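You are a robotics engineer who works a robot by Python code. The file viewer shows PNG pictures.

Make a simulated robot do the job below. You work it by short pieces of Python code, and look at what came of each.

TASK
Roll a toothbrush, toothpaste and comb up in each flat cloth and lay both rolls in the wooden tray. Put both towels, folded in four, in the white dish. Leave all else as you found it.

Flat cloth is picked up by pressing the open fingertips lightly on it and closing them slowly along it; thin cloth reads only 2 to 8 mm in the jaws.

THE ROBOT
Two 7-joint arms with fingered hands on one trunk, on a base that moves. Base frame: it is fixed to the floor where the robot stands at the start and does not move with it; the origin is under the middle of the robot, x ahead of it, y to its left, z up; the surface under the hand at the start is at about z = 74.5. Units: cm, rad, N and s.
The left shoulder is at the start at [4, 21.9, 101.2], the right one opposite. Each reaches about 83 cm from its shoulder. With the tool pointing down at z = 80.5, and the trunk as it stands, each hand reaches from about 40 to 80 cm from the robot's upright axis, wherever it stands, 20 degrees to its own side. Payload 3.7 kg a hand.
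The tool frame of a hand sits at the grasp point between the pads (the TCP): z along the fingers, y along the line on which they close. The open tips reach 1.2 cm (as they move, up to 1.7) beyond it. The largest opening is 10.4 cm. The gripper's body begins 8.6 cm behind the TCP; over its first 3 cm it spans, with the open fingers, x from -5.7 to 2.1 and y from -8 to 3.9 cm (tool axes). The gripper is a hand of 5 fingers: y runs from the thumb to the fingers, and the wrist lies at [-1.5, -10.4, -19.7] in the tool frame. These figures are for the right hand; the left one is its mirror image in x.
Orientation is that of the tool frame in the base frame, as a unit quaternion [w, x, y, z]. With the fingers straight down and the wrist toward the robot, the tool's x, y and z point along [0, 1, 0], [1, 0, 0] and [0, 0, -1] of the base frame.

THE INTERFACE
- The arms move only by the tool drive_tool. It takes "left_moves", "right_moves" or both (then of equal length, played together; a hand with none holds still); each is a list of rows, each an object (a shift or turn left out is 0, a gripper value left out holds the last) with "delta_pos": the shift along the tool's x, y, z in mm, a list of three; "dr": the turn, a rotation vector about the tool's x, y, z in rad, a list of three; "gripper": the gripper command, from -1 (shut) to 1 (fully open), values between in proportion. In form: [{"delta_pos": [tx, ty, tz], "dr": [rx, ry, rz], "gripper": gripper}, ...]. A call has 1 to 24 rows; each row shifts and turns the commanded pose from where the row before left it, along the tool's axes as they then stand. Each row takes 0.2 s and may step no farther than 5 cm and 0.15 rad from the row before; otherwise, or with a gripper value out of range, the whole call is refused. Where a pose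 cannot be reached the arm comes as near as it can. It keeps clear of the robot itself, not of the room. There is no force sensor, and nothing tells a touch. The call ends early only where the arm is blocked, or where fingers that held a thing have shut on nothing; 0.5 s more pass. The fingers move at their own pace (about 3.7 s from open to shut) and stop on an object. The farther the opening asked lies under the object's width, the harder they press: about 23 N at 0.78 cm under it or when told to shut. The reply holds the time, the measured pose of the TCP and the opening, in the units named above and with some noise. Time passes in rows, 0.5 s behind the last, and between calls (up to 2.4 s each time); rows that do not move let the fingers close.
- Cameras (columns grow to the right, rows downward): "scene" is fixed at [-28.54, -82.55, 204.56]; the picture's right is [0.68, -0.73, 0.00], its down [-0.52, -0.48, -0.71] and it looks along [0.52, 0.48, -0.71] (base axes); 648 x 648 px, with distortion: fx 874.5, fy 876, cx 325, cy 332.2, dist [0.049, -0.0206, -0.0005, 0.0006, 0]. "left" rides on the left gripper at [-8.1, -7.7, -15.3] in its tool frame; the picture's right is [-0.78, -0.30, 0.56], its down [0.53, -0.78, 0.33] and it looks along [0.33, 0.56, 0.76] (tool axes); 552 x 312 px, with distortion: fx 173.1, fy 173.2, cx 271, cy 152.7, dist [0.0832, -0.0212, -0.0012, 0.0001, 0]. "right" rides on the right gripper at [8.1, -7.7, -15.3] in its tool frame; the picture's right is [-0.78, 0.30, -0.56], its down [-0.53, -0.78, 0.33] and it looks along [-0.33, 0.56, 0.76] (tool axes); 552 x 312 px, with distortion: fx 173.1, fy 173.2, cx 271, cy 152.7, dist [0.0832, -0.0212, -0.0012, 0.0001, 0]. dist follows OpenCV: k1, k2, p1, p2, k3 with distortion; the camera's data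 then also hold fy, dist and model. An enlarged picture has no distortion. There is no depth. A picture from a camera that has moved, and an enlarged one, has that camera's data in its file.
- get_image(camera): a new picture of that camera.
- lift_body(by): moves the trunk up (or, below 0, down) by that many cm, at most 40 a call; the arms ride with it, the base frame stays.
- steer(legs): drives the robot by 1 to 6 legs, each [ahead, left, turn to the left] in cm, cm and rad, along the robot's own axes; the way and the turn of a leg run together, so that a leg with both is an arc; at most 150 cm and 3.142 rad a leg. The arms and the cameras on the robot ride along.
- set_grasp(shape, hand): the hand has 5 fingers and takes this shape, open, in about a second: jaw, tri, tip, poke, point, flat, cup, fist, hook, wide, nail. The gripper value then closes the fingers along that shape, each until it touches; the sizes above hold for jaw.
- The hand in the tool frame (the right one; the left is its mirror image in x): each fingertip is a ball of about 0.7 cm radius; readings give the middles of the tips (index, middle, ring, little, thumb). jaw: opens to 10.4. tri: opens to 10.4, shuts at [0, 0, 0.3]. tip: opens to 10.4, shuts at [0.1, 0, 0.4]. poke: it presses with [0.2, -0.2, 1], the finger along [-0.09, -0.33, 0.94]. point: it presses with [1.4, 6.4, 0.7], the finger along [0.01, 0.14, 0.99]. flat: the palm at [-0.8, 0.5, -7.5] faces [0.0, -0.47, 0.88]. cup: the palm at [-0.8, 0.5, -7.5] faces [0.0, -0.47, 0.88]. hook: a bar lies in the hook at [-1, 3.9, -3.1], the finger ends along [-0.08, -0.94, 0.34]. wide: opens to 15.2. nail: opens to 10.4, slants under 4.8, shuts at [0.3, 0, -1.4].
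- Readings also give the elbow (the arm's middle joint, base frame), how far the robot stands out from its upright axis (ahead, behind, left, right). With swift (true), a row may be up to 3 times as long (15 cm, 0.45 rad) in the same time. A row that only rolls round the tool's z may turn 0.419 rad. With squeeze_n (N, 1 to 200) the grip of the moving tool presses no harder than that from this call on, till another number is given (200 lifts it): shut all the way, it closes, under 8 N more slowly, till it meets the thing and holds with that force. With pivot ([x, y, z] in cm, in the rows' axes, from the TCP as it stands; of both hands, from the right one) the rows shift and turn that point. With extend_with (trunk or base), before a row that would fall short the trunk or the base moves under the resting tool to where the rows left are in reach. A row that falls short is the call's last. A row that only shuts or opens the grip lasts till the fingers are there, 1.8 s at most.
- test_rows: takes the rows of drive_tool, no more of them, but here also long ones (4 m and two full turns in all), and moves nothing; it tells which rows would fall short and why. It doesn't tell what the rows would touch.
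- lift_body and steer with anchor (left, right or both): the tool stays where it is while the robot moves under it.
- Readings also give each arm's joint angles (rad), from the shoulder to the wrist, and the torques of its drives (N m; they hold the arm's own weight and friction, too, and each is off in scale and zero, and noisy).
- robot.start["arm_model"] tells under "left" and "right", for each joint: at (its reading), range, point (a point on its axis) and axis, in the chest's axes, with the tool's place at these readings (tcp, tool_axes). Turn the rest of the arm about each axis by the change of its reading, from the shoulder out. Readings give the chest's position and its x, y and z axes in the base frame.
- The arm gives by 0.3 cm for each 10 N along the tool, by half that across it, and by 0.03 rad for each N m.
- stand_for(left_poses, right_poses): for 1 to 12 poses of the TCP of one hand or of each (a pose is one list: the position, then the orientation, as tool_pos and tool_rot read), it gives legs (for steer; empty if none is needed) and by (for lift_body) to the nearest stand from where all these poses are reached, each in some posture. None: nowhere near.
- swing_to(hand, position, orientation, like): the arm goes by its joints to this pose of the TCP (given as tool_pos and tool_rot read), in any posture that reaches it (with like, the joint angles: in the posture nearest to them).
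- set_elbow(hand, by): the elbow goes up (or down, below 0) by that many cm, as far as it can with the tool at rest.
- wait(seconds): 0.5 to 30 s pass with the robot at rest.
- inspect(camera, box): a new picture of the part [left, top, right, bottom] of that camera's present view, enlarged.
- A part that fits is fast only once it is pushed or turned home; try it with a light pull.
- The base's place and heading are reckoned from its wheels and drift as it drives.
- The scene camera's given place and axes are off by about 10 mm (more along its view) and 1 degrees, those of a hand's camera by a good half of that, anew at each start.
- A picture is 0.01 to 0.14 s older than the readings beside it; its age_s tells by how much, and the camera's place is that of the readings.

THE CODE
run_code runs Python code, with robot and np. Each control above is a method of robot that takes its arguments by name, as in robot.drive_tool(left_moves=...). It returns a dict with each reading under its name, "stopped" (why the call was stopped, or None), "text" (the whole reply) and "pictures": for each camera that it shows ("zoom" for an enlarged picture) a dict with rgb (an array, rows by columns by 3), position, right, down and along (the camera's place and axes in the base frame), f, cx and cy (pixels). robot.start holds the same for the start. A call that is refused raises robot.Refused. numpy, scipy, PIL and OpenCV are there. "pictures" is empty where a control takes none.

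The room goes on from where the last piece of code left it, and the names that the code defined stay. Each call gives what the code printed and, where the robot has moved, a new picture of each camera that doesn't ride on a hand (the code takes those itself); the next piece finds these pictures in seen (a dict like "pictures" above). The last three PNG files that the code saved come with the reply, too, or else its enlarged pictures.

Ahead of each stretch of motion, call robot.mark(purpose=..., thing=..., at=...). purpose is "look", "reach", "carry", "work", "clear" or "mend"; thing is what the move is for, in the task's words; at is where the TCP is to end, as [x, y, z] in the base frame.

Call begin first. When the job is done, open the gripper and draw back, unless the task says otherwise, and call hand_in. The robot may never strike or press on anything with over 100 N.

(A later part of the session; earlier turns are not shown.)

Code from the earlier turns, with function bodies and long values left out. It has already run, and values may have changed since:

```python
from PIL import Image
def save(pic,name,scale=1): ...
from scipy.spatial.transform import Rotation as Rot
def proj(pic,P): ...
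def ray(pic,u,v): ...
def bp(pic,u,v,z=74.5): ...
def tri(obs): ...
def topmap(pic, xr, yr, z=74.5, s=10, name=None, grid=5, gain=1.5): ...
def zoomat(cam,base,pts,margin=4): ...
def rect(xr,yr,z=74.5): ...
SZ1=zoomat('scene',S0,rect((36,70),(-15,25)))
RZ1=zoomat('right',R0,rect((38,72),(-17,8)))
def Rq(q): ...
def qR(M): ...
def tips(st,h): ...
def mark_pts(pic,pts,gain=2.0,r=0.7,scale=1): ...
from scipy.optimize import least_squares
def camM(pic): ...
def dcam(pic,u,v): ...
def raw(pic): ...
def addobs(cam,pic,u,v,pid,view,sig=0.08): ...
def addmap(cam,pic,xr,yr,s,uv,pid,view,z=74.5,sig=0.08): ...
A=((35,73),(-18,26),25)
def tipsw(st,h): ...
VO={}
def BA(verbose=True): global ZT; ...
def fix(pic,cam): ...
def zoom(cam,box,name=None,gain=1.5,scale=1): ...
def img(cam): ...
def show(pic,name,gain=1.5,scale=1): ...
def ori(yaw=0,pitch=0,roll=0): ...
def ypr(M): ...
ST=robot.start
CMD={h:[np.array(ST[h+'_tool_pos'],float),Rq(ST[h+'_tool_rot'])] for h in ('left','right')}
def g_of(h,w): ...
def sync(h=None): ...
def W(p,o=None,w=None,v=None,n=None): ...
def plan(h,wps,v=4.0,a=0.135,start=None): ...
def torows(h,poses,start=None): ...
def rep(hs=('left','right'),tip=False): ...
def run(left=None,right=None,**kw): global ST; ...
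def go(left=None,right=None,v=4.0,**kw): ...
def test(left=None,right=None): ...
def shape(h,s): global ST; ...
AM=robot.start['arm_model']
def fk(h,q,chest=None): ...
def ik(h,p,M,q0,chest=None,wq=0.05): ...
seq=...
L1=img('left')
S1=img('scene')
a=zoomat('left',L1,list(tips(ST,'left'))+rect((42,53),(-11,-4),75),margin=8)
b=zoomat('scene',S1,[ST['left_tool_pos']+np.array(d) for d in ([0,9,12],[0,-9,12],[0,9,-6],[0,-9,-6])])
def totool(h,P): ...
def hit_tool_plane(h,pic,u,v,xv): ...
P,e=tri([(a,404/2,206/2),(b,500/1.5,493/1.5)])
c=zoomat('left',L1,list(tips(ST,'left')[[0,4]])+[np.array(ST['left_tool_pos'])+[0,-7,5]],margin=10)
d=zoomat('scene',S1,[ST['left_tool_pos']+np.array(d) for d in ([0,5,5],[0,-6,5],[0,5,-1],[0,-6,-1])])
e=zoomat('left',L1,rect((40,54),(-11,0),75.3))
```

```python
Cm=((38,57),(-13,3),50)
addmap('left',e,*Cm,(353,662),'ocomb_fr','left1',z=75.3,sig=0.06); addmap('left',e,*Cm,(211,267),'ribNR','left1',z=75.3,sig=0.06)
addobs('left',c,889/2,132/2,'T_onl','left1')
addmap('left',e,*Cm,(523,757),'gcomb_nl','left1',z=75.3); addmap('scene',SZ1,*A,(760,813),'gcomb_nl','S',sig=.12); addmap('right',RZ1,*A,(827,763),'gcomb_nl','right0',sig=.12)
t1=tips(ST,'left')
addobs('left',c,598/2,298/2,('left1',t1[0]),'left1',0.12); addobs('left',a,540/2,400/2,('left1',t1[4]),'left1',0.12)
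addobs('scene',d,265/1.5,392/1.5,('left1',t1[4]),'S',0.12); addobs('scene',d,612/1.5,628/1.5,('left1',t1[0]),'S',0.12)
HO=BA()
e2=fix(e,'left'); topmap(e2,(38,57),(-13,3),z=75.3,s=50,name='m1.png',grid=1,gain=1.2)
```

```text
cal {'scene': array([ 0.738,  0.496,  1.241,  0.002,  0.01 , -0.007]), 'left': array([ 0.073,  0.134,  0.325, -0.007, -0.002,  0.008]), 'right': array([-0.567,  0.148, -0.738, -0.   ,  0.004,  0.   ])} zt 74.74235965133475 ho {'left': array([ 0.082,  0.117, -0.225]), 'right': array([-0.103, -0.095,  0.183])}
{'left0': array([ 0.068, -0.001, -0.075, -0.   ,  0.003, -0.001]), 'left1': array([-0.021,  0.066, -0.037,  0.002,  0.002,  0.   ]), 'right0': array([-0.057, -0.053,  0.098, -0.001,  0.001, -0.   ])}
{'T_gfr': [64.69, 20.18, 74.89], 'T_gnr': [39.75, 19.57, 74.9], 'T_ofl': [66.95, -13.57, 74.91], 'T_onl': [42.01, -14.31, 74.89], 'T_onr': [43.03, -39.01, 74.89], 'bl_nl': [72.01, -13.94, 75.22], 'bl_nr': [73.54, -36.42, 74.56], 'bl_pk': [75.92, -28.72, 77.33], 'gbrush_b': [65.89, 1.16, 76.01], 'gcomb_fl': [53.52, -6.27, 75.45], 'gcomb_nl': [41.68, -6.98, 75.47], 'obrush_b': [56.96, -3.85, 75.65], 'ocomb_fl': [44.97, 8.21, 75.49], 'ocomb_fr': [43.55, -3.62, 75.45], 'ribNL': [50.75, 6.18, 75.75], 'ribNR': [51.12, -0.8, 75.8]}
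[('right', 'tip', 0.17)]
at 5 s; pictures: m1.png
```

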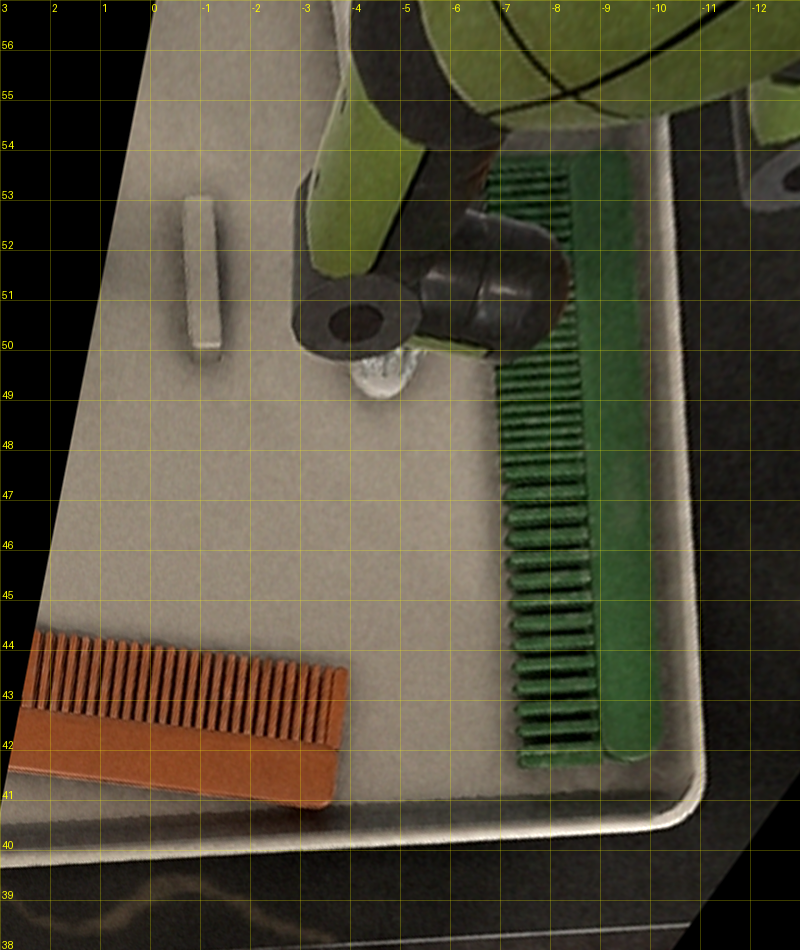

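```python
def at(P,o,tp): return np.array(P,float)-ori(*o)@np.array(tp,float)
oD=(-87,15,0); ix=(-0.26,2.68,-1.41)
robot.mark(purpose='reach',thing='green comb',at=list(at((47.3,-8.3,76.35),oD,ix)))
go(left=[W(at((47.3,-8.4,77.8),oD,ix),oD,v=2),W(at((47.3,-8.3,76.35),oD,ix),oD,v=0.5)])
rep(['left'],True); print(tips(ST,'left')[[0,4]])
def look(h,name='a.png',rad=7,sname='b.png',gain=1.4):
    p=np.array(ST[h+'_tool_pos']); Hh=img(h); Sc=img('scene')
    pts=[p+np.array(d)*rad for d in ([1,0,0],[-1,0,0],[0,1,0],[0,-1,0])]+[p+[0,0,2],p-[0,0,2]]
    a=zoomat(h,Hh,pts,margin=4); 
    if name: show(a,name,gain,2)
    b=zoomat('scene',Sc,pts+[p+[0,0,rad]],margin=10)
    if sname: show(b,sname,gain*1.25,1.25)
    return a,b
a,b=look('left')
```

```text
left pos [47.39 -5.43 76.15] ypr [-86.9  14.5   0.4] w 4.01 err [-0.02 -0.09  0.47] elb [34.6, 25.5, 93.51]
   q [1.307, 0.173, -1.288, 1.379, 1.405, -1.375, -0.379] tq [14.63, -0.09, 4.35, 0.4, -0.18, 0.1, -0.12]
   tips [[-0.18, 2.61, -1.47], [0.89, -0.34, -4.7], [2.52, -0.64, -5.41], [3.66, -0.79, -6.13], [-0.13, -2.8, -1.49]]
t 5.8 stopped None
[[47.354 -8.33  76.92 ]
 [47.126 -3.102 78.291]]
at 6 s; pictures: scene, a.png, b.png
```

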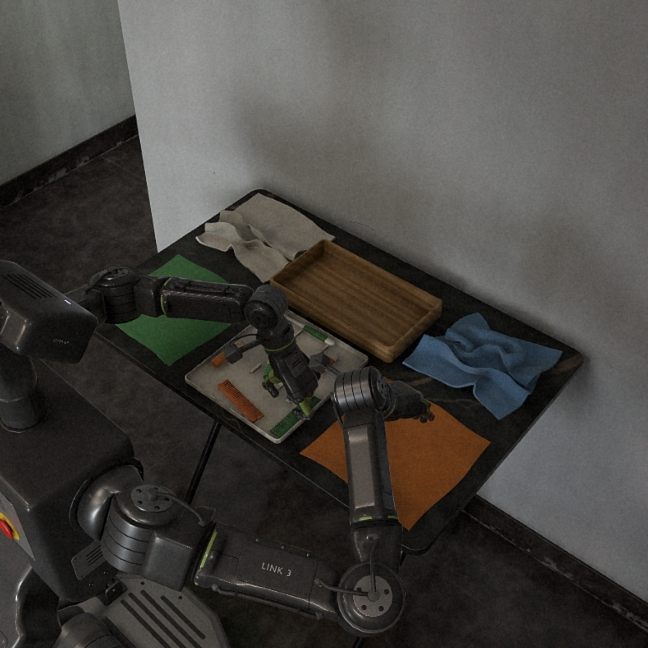

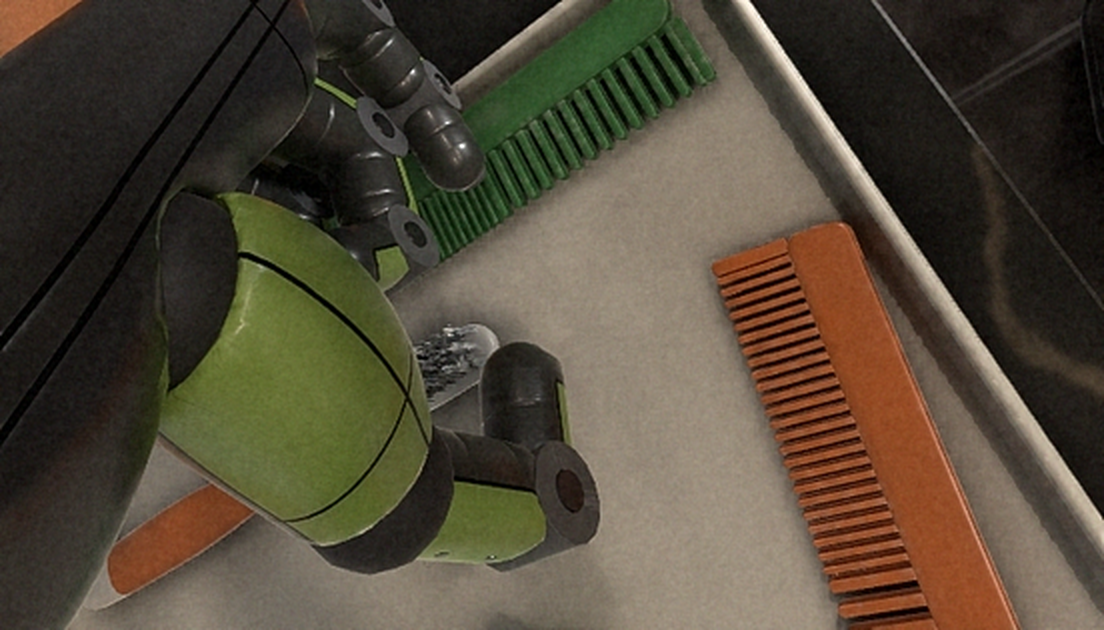

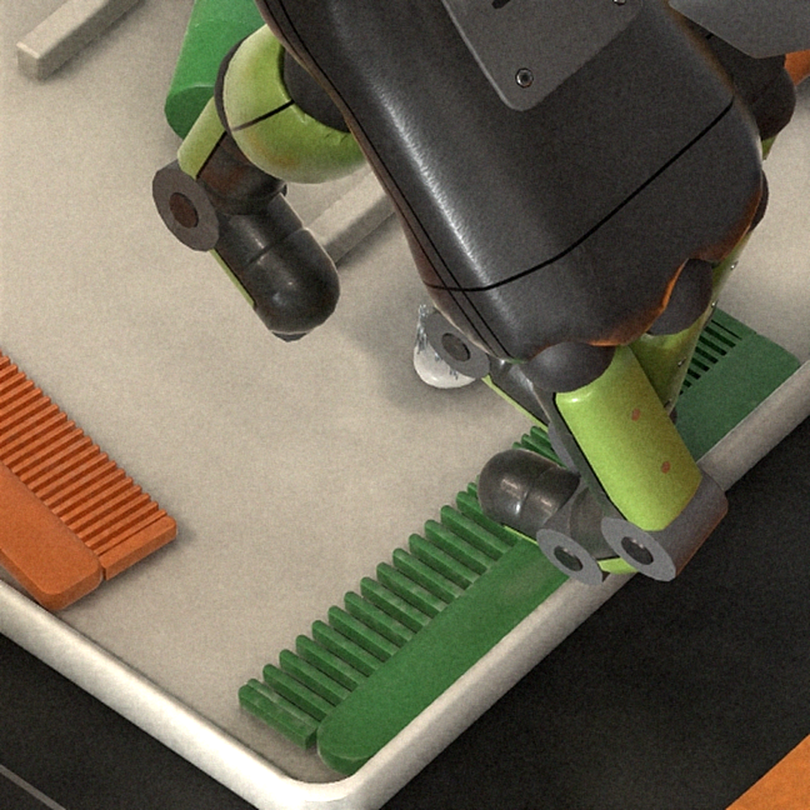

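```python
t2=tips(ST,'left')
addobs('left',a,713/2,264/2,'ocomb_fr','left2',0.06); addobs('left',a,716/2,73/2,'gcomb_nl','left2',0.06)
addobs('left',a,450/2,155/2,('left2',t2[0]),'left2',0.12); addobs('left',a,521/2,384/2,('left2',t2[4]),'left2',0.12)
addobs('scene',b,295/1.25,290/1.25,('left2',t2[4]),'S',0.12); addobs('scene',b,521/1.25,491/1.25,('left2',t2[0]),'S',0.12)
addobs('scene',b,175/1.25,522/1.25,'ocomb_fr','S',0.06); addobs('scene',b,240/1.25,694/1.25,'gcomb_nl','S',0.06)
HO=BA()
Hh=img('left'); Sc=img('scene')
a2=zoomat('left',Hh,[t2[0]+d for d in ([3,0,0],[-3,0,0],[0,-3,2],[0,2,-1])],margin=2); mark_pts(a2,t2[:1],gain=2,scale=2).save('a.png')
Rr=img('right'); print(proj(Rr,t2[0]))
b2=zoomat('right',Rr,[t2[0]+d for d in ([3,0,0],[-3,0,0],[0,-3,2],[0,2,-1])],margin=2); mark_pts(b2,t2[:1],gain=2,scale=2).save('b.png')
```

```text
cal {'scene': array([ 0.747,  0.482,  1.201,  0.002,  0.01 , -0.007]), 'left': array([ 0.105,  0.195,  0.305, -0.006, -0.003,  0.008]), 'right': array([-0.567,  0.155, -0.738,  0.   ,  0.004, -0.   ])} zt 74.75217996012525 ho {'left': array([ 0.087,  0.134, -0.236]), 'right': array([-0.108, -0.111,  0.188])}
{'left0': array([ 0.07 , -0.022, -0.067, -0.   ,  0.002, -0.001]), 'left1': array([-0.032,  0.021, -0.012,  0.001,  0.002,  0.   ]), 'left2': array([ 0.011,  0.075, -0.037,  0.001, -0.   ,  0.   ]), 'right0': array([-0.06 , -0.062,  0.101, -0.001,  0.001, -0.001])}
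{'T_gfr': [64.68, 20.16, 74.9], 'T_gnr': [39.75, 19.54, 74.9], 'T_ofl': [66.94, -13.59, 74.92], 'T_onl': [42.0, -14.34, 74.9], 'T_onr': [43.02, -39.03, 74.9], 'bl_nl': [72.0, -13.96, 75.22], 'bl_nr': [73.53, -36.45, 74.57], 'bl_pk': [75.91, -28.74, 77.34], 'gbrush_b': [65.89, 1.13, 76.01], 'gcomb_fl': [53.51, -6.29, 75.45], 'gcomb_nl': [41.66, -7.03, 75.47], 'obrush_b': [56.96, -3.87, 75.65], 'ocomb_fl': [44.96, 8.19, 75.5], 'ocomb_fr': [43.53, -3.61, 75.52], 'ribNL': [50.74, 6.16, 75.75], 'ribNR': [51.11, -0.81, 75.79]}
[('right', 'tip', 0.17)]
[[ 67.166 127.593]]
at 6 s; pictures: a.png, b.png
```

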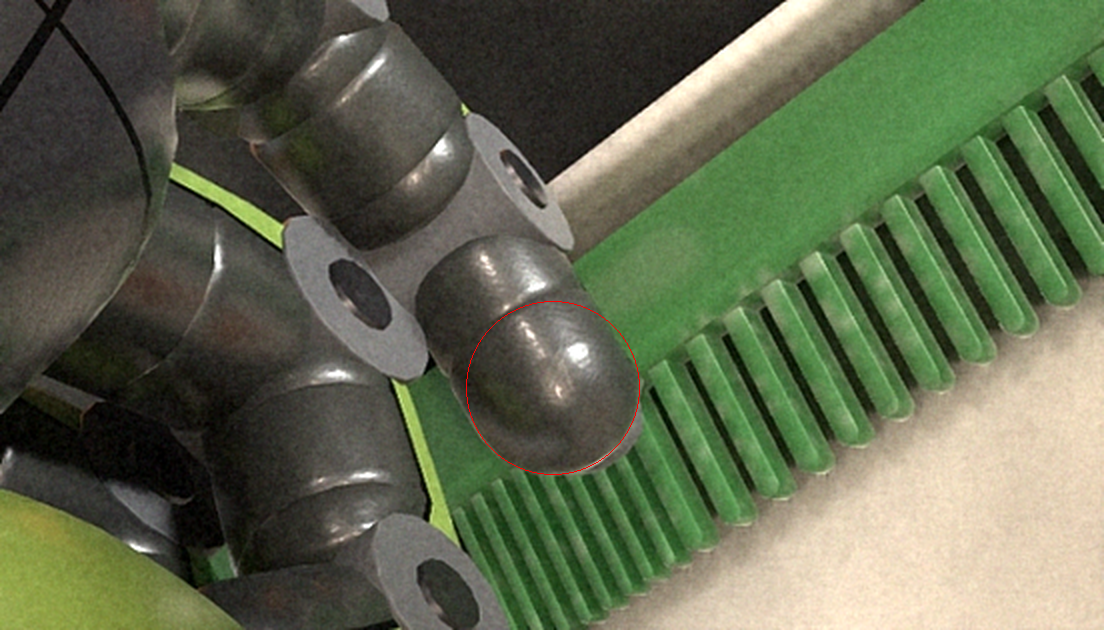

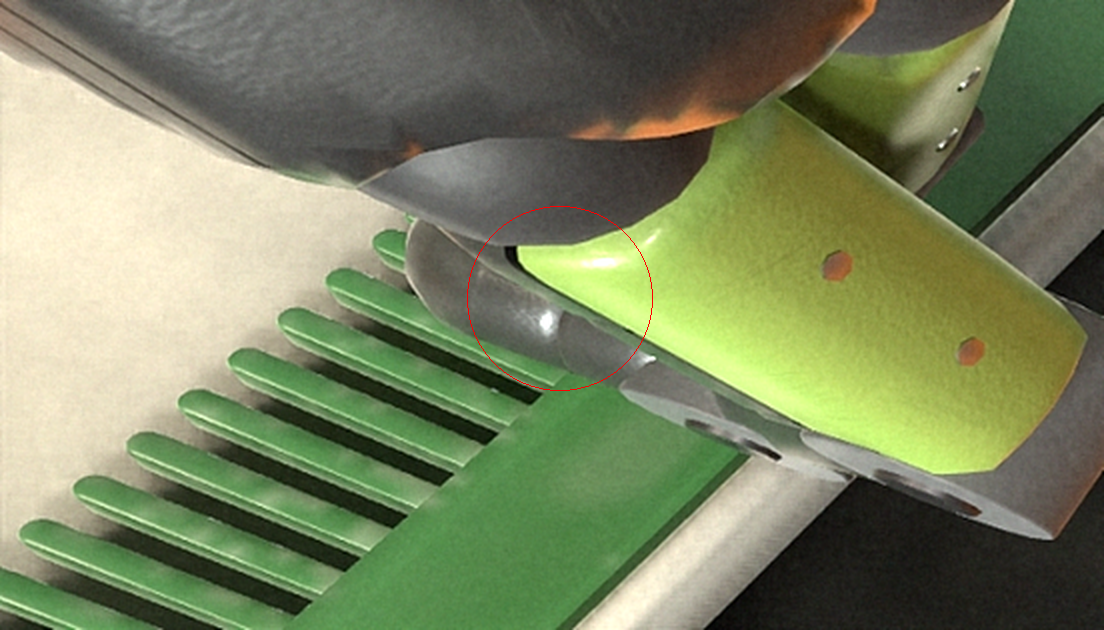

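```python
p=CMD['left'][0]
robot.mark(purpose='work',thing='green comb',at=list(p+[-0.1,2.7,0.12]))
go(left=[W(p+[-0.03,0.6,0.12],v=0.6),W(p+[-0.1,2.7,0.12],v=0.6)])
rep(['left'],True)
a,b=look('left')
```

```text
left pos [47.27 -2.63 75.91] ypr [-87.   14.9   0. ] w 4.07 err [-0.04  0.01  0.11] elb [34.19, 27.9, 93.11]
   q [1.293, 0.25, -1.278, 1.443, 1.415, -1.391, -0.393] tq [17.68, -0.96, 6.78, 0.49, 0.22, 0.33, -0.1]
   tips [[-0.04, 2.67, -1.37], [0.89, -0.34, -4.7], [2.52, -0.64, -5.41], [3.66, -0.79, -6.13], [-0.13, -2.8, -1.49]]
t 7.3 stopped None
at 7 s; pictures: scene, a.png, b.png
```

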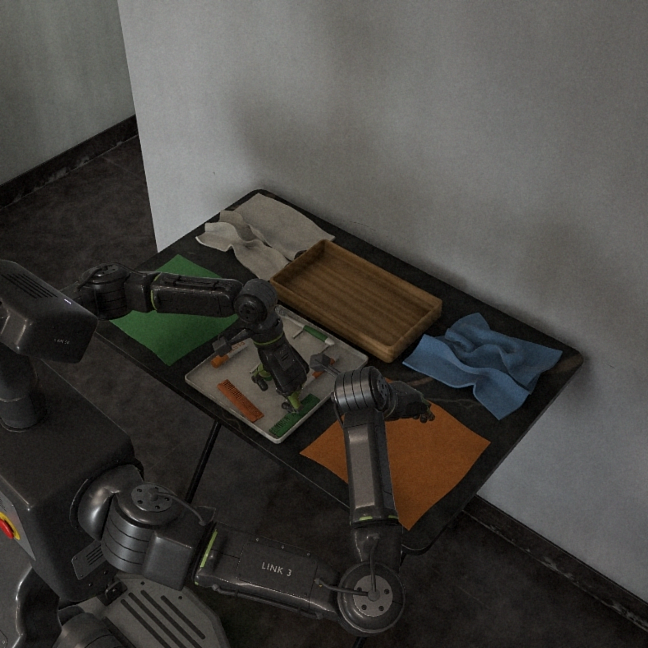

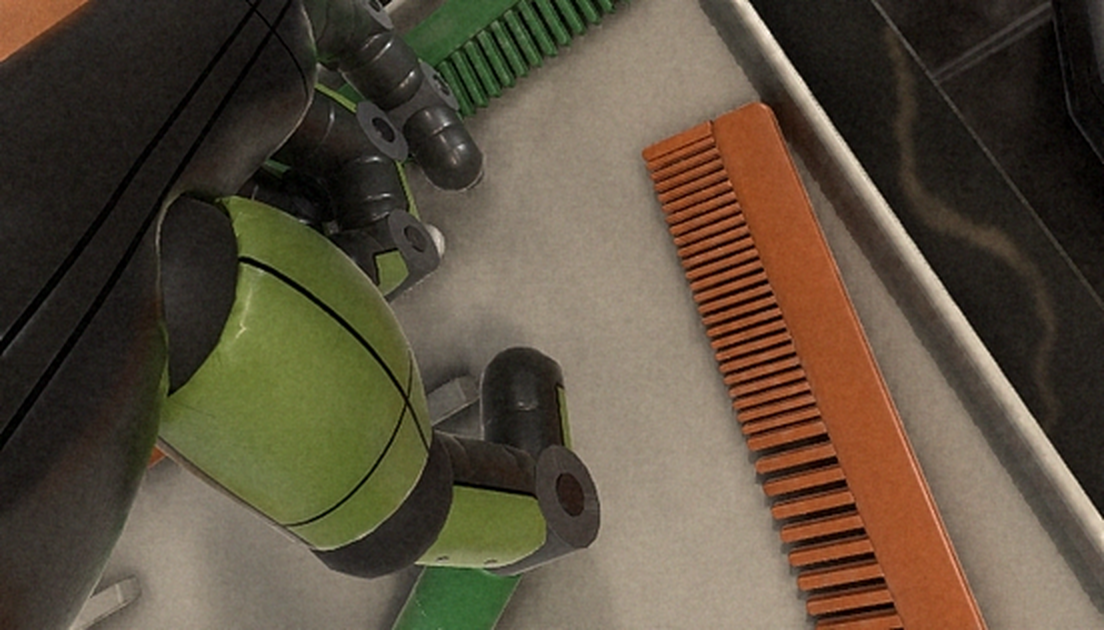

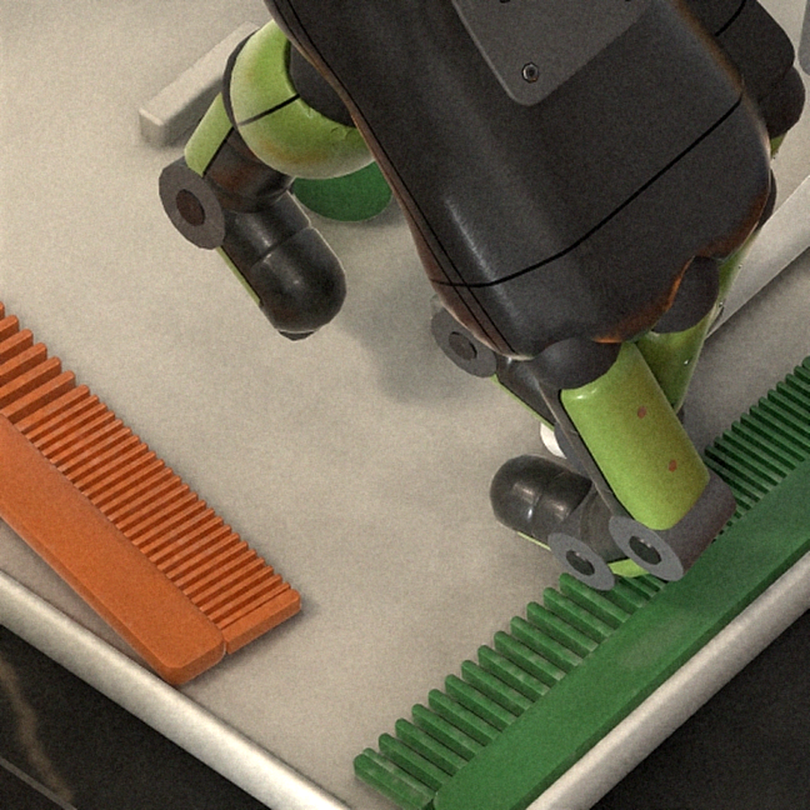

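```python
def fixv(pic,cam,view=None):
    q=fix(pic,cam)
    if cam!='scene':
        q['position']=q['position']+HO[cam]+(VO[view][:3] if view else 0)
        if view:
            Rv=Rot.from_rotvec(VO[view][3:]).as_matrix()
            for k in ('right','down','along'): q[k]=Rv@q[k]
    return q
ims=[topmap(fixv(p_,c_,v_),(38.5,48),(-12.5,-5.5),z=76.1,s=55,grid=1,gain=1.2) for p_,c_,v_ in ((e,'left','left1'),(RZ1,'right','right0'),(SZ1,'scene',None))]
def hcat(ims,name):
    I=Image.new('RGB',(sum(i.width for i in ims),max(i.height for i in ims))); x=0
    for i in ims: I.paste(i,(x,0)); x+=i.width
    I.save(name)
hcat(ims,'m1.png')
P,er=tri([(fixv(a,'left'),437/2,82/2),(b,582/1.25,562/1.25)]); print('dip hub now',P,er,totool('left',P-HO['left']))
P,er=tri([(fixv(a,'left'),570/2,492/2),(b,189/1.25,203/1.25)]); print('thumb hub now',P,er,totool('left',P-HO['left']))
```

```text
dip hub now [46.774 -7.195 76.604] [0.04586518668928785, 0.045865186689290585] [-0.827  4.265 -2.102]
thumb hub now [46.178  1.623 79.386] [0.016471492029288524, 0.016471492029285606] [-0.959 -4.991 -2.51 ]
at 7 s; pictures: m1.png
```

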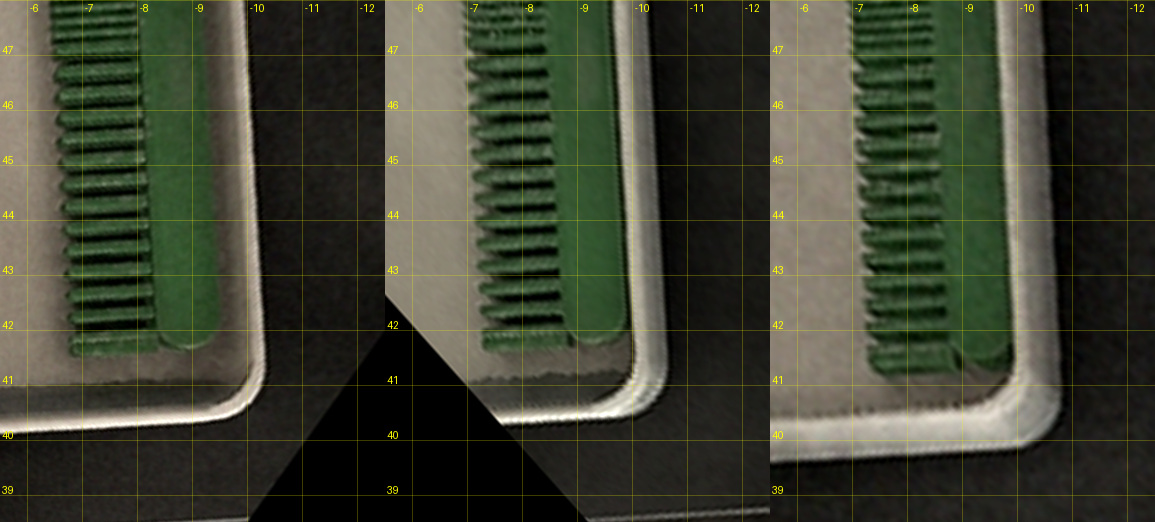

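```python
oD=(-87,8,0); ix=(-0.1,4.25,0.35)
robot.mark(purpose='mend',thing='green comb',at=list(at((47.3,-8.3,77.3),oD,ix)))
go(left=[W(CMD['left'][0]+[0,-0.3,2.2],(-87,12,0),w=7.0,n=2),W(at((47.3,-8.3,77.3),oD,ix),oD,n=4)])
rep(['left'],True); print(tips(ST,'left')[[0,4]])
a,b=look('left')
```

```text
left pos [47.14 -4.17 78.33] ypr [-87.    8.1   0.2] w 7.04 err [-0.04 -0.03  0.09] elb [34.1, 28.7, 93.39]
   q [1.297, 0.274, -1.234, 1.484, 1.464, -1.328, -0.393] tq [17.56, -0.74, 6.52, 0.47, 0.15, 0.55, -0.07]
   tips [[0.03, 4.14, 0.34], [0.89, -0.34, -4.7], [2.52, -0.64, -5.41], [3.66, -0.79, -6.13], [-0.04, -4.32, 0.07]]
t 8.9 stopped None
[[47.383 -8.213 77.407]
 [46.876  0.108 78.872]]
at 9 s; pictures: scene, a.png, b.png
```

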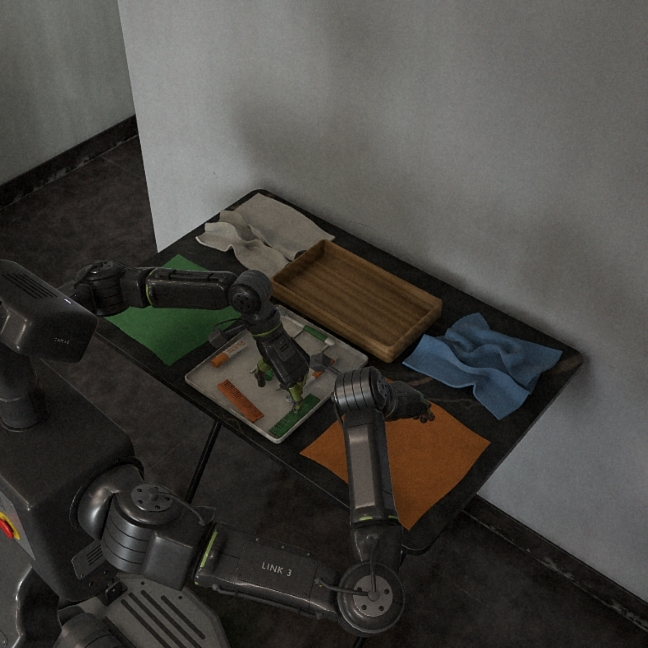

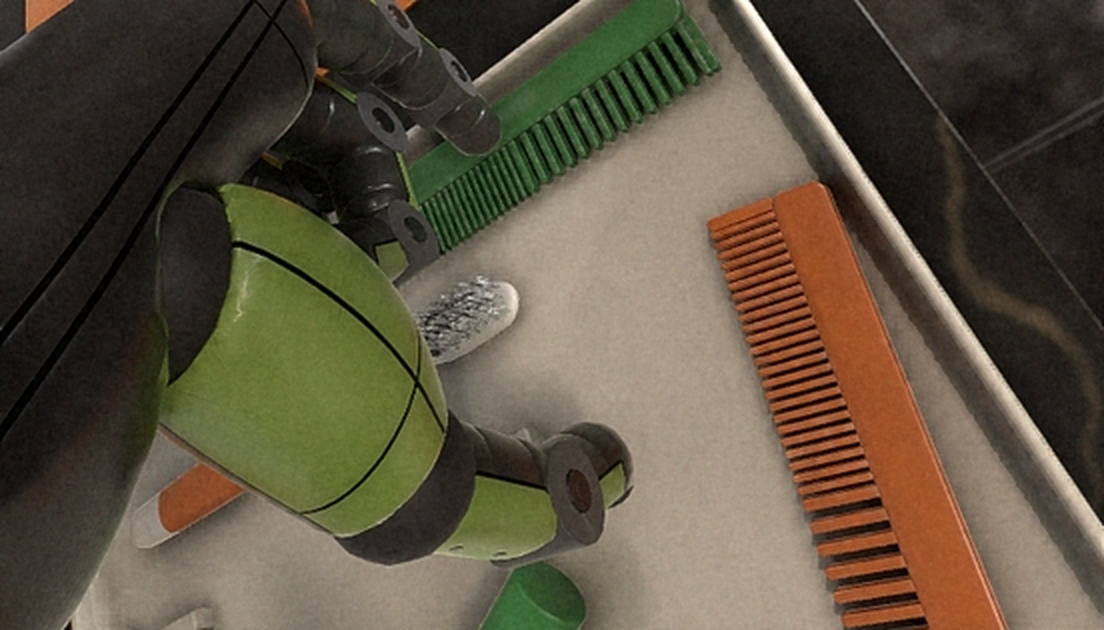

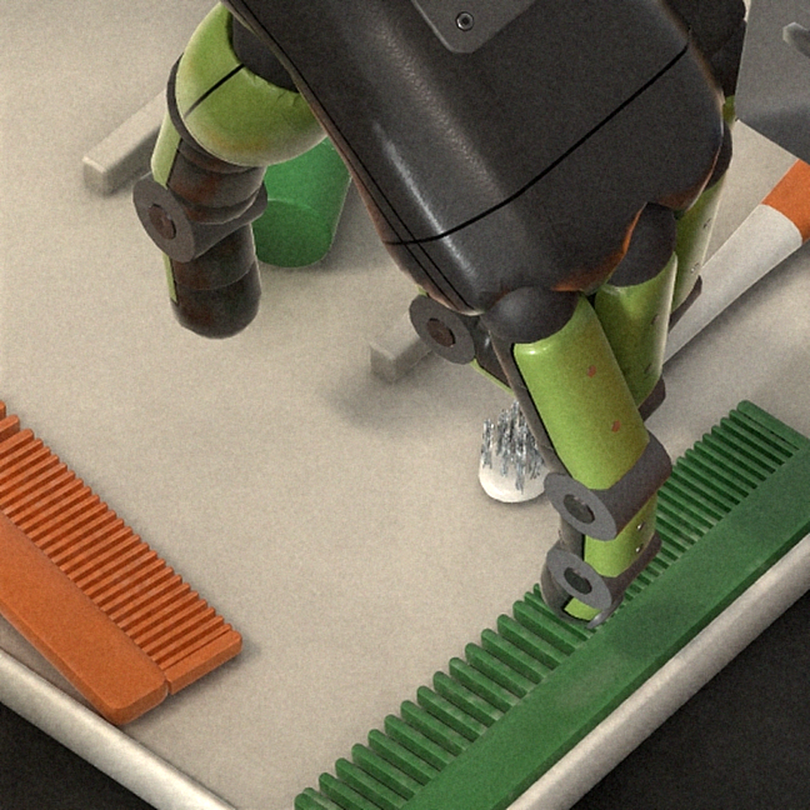

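```python
oD=(-87,0,0); ix=(0.0,4.14,0.34)
robot.mark(purpose='work',thing='green comb',at=list(at((47.3,-7.5,76.1),oD,ix)))
go(left=[W(at((47.3,-8.5,76.9),oD,ix),oD,n=2),W(at((47.3,-8.5,76.1),oD,ix),oD,n=2),W(at((47.25,-7.5,76.1),oD,ix),oD,n=2)])
rep(['left'],True); print(tips(ST,'left')[[0,4]])
a,b=look('left')
```

```text
left pos [47.02 -3.47 76.76] ypr [-87.   -0.7   0.3] w 7.02 err [-0.01 -0.1   0.32] elb [32.28, 31.71, 90.51]
   q [1.185, 0.37, -1.175, 1.555, 1.48, -1.203, -0.471] tq [14.92, 0.58, 4.58, 0.22, -0.08, -0.17, -0.12]
   tips [[0.01, 4.4, 0.24], [0.89, -0.34, -4.7], [2.52, -0.64, -5.41], [3.66, -0.79, -6.13], [-0.04, -4.32, 0.07]]
t 10.5 stopped None
[[47.26  -7.866 76.574]
 [46.756  0.841 76.637]]
at 11 s; pictures: scene, a.png, b.png
```

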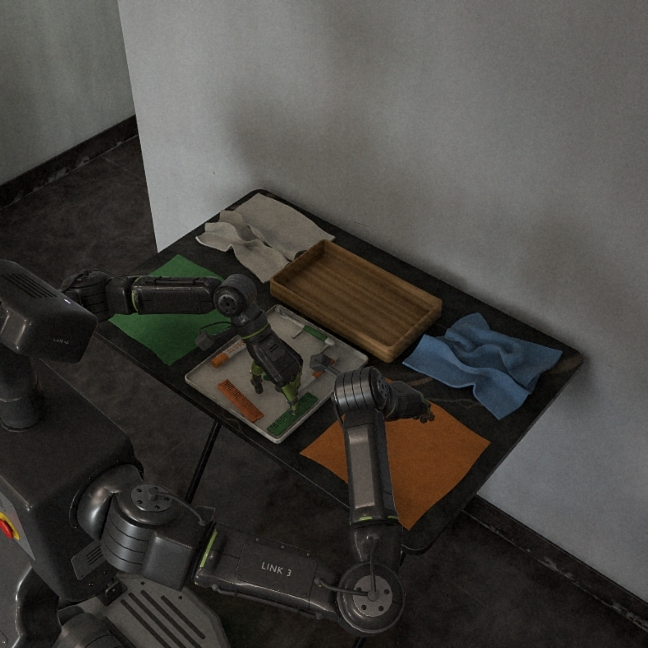

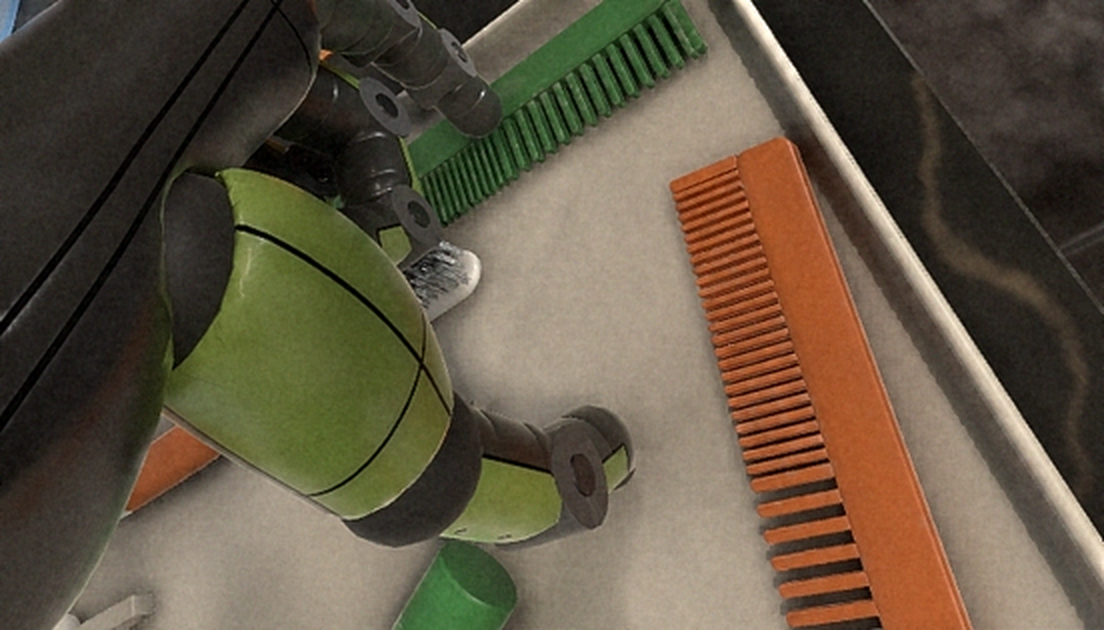

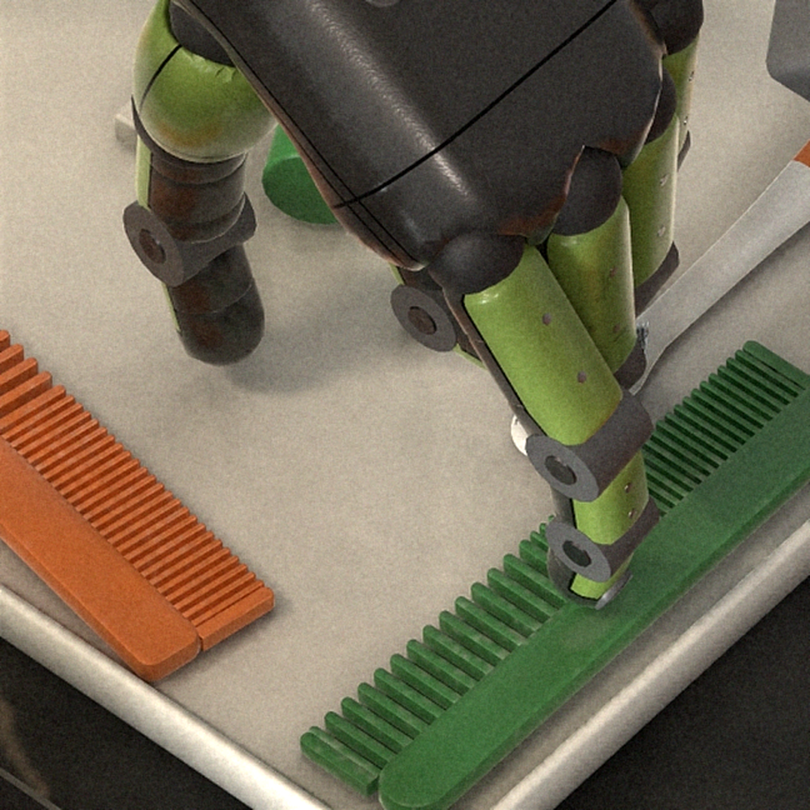

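```python
p=CMD['left'][0]
robot.mark(purpose='work',thing='green comb',at=list(p+[-0.1,2.2,0]))
go(left=[W(p+[-0.1,2.2,0],v=0.6)])
rep(['left'],True); print(tips(ST,'left')[[0,4]])
a,b=look('left',name=None,sname=None,rad=9)
show(b,'b.png',1.7,1.25)
hcat([topmap(fixv(a,'left'),(38,58),(-13,3),z=75.5,s=35,grid=1,gain=1.2),topmap(b,(38,58),(-13,3),z=75.5,s=35,grid=1,gain=1.4)],'m1.png')
```

```text
left pos [46.86 -1.32 76.83] ypr [-87.   -0.7   0.4] w 7.01 err [-0.07 -0.15  0.39] elb [31.59, 33.41, 90.51]
   q [1.171, 0.428, -1.157, 1.593, 1.501, -1.211, -0.494] tq [14.4, 0.81, 4.9, 0.6, -0.02, -0.11, -0.11]
   tips [[-0.07, 4.12, 0.35], [0.89, -0.34, -4.7], [2.52, -0.64, -5.41], [3.66, -0.79, -6.13], [-0.04, -4.32, 0.07]]
t 11.8 stopped None
[[47.007 -5.442 76.53 ]
 [46.596  2.991 76.707]]
at 12 s; pictures: scene, b.png, m1.png
```

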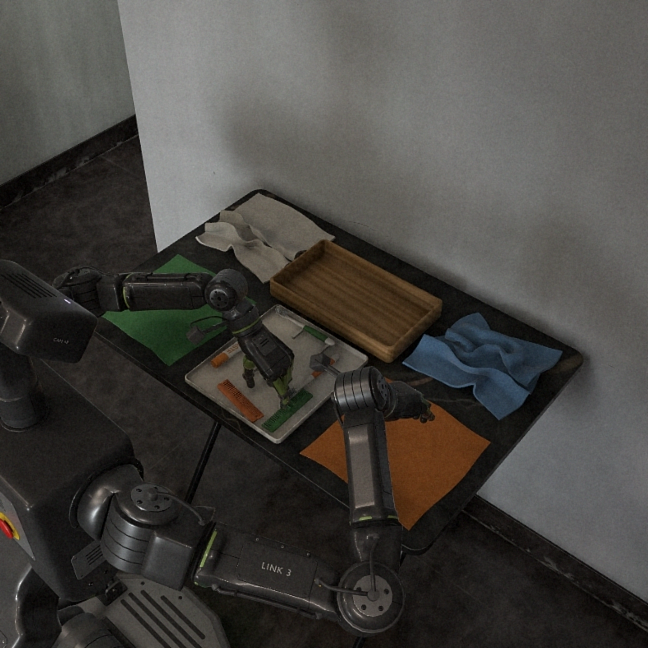

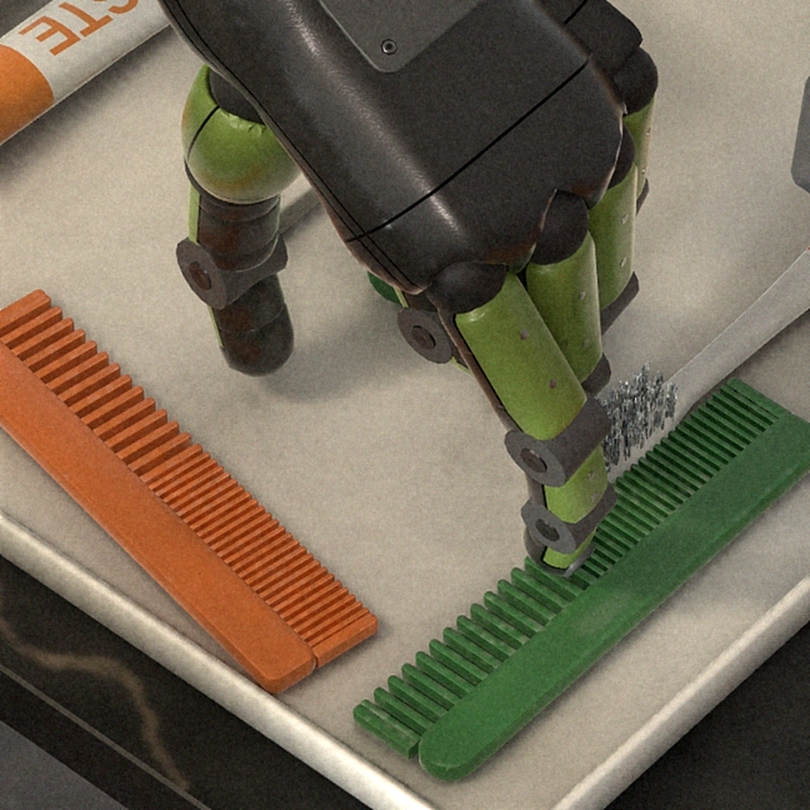

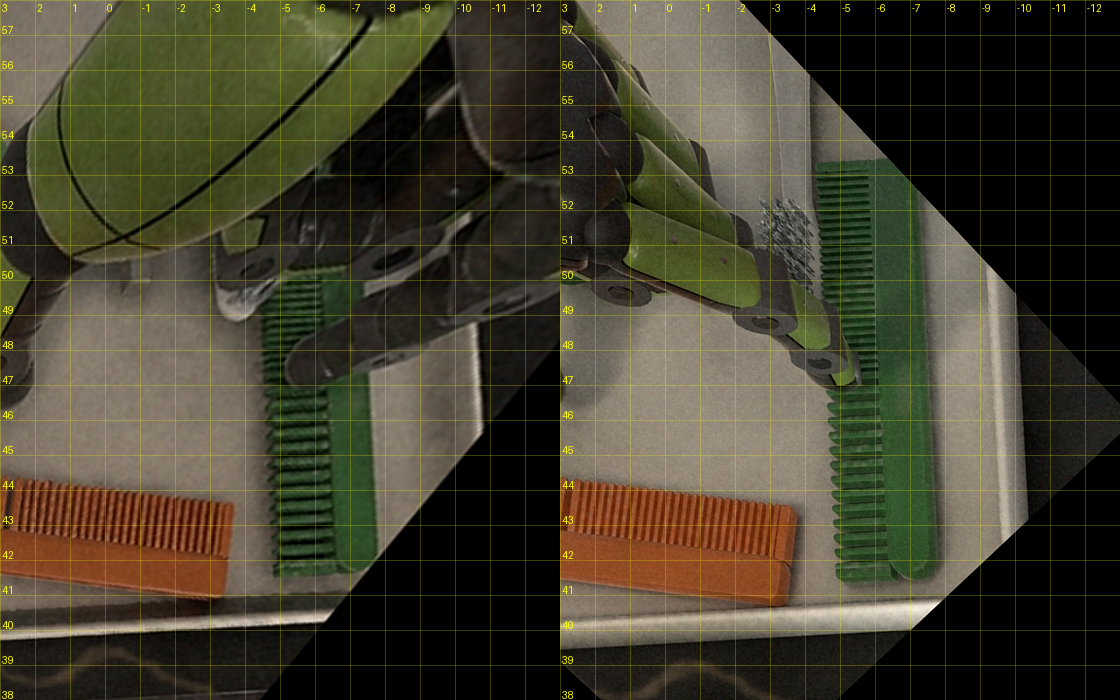

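```python
p=CMD['left'][0]
robot.mark(purpose='work',thing='green comb',at=list(p+[0,1.1,0]))
go(left=[W(p+[0,1.1,0.05],v=0.55)])
robot.mark(purpose='reach',thing='green comb',at=[47.2,-5.1,77.0])
go(left=[W(p+[0,0.9,1.3],n=1),W((47.2,-5.1,77.6),w=3.7,n=4),W((47.2,-5.1,76.3),n=3)])
rep(['left'],True); print(tips(ST,'left')[[0,4]])
a,b=look('left',name=None,sname=None,rad=9)
show(b,'b.png',1.7,1.25)
hcat([topmap(fixv(a,'left'),(38,58),(-13,3),z=75.5,s=35,grid=1,gain=1.2),topmap(b,(38,58),(-13,3),z=75.5,s=35,grid=1,gain=1.4)],'m1.png')
```

```text
left pos [47.16 -5.08 76.41] ypr [-87.   -0.2  -0.1] w 3.74 err [-0.04  0.02  0.11] elb [32.8, 30.0, 90.42]
   q [1.185, 0.316, -1.176, 1.511, 1.459, -1.21, -0.461] tq [17.51, -0.81, 6.55, 1.16, 0.27, 0.66, -0.04]
   tips [[-0.19, 2.58, -1.4], [0.89, -0.34, -4.7], [2.52, -0.64, -5.41], [3.63, -0.8, -6.22], [-0.24, -2.69, -1.43]]
t 14.8 stopped None
[[47.107 -7.661 77.821]
 [46.783 -2.4   77.83 ]]
at 15 s; pictures: scene, b.png, m1.png
```

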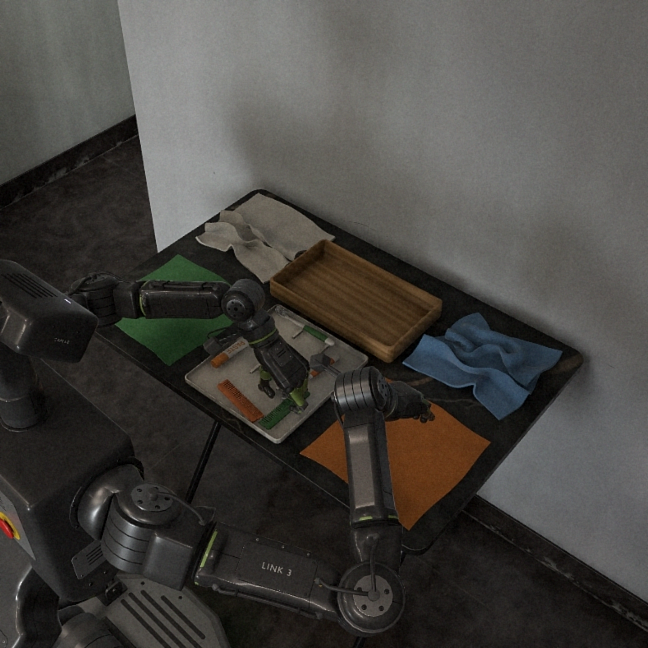

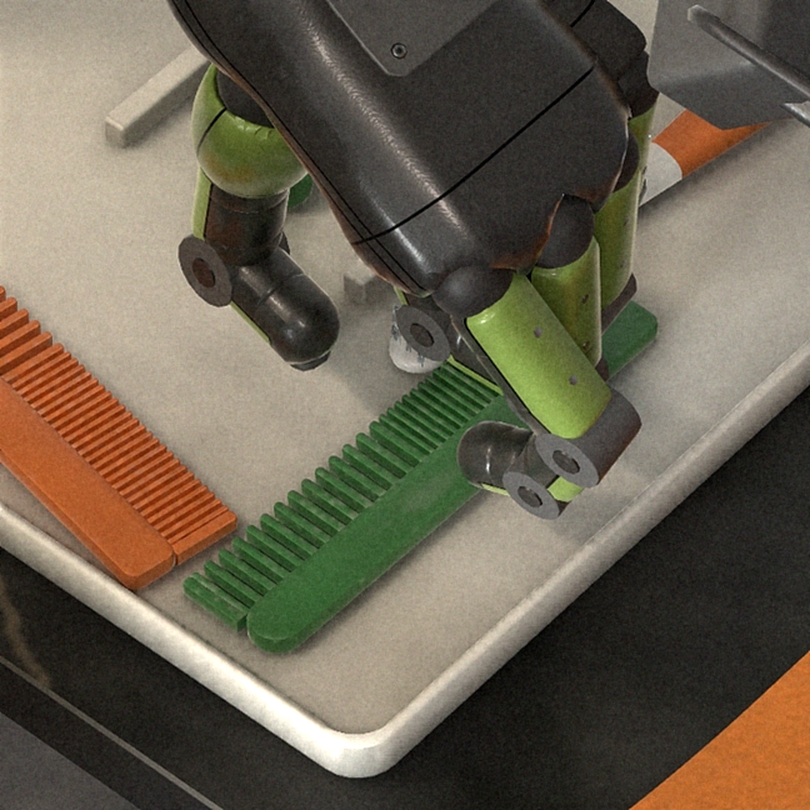

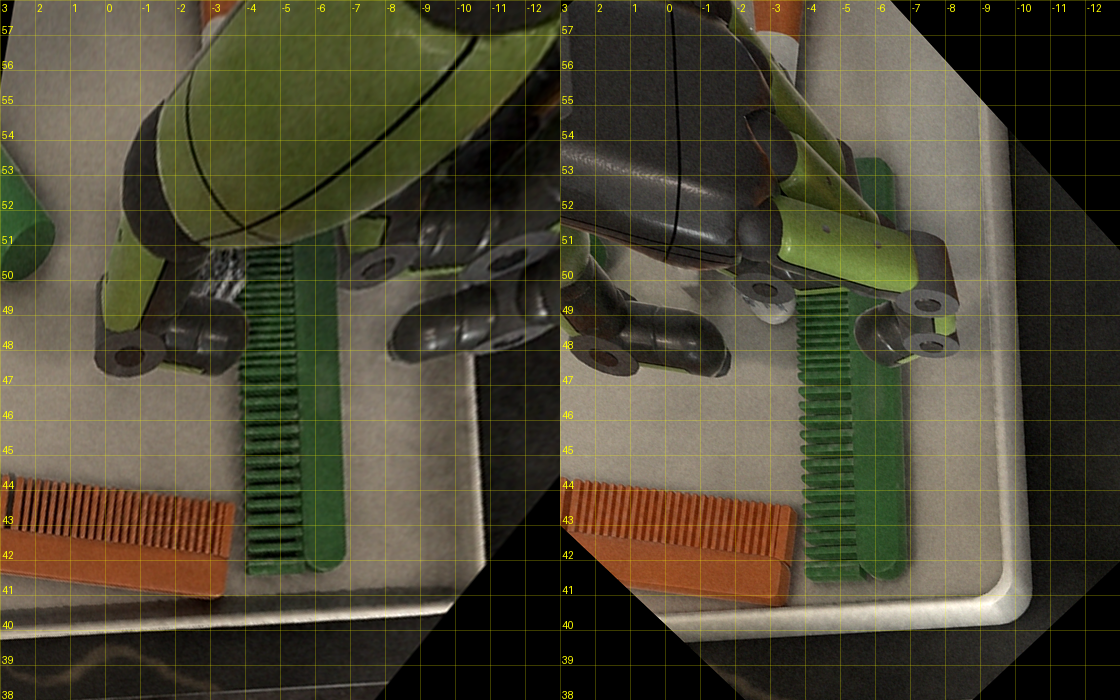

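```python
robot.mark(purpose='reach',thing='green comb',at=[47.4,-5.15,74.55])
go(left=[W((47.4,-5.15,75.3),w=3.35,n=2),W((47.4,-5.15,74.55),n=2)])
rep(['left'],True); print(tips(ST,'left')[[0,4]])
a,b=look('left',rad=5)
```

```text
left pos [47.35 -5.15 74.67] ypr [-87.   -0.2  -0.1] w 3.4 err [-0.05  0.    0.12] elb [32.49, 29.91, 89.5]
   q [1.155, 0.311, -1.187, 1.491, 1.443, -1.185, -0.487] tq [17.01, -0.3, 6.44, 1.58, 0.3, 0.66, -0.06]
   tips [[-0.24, 2.42, -1.48], [0.89, -0.34, -4.7], [2.52, -0.64, -5.41], [3.65, -0.78, -6.16], [-0.2, -2.53, -1.53]]
t 15.9 stopped None
[[47.239 -7.573 76.16 ]
 [47.022 -2.628 76.19 ]]
at 16 s; pictures: scene, a.png, b.png
```

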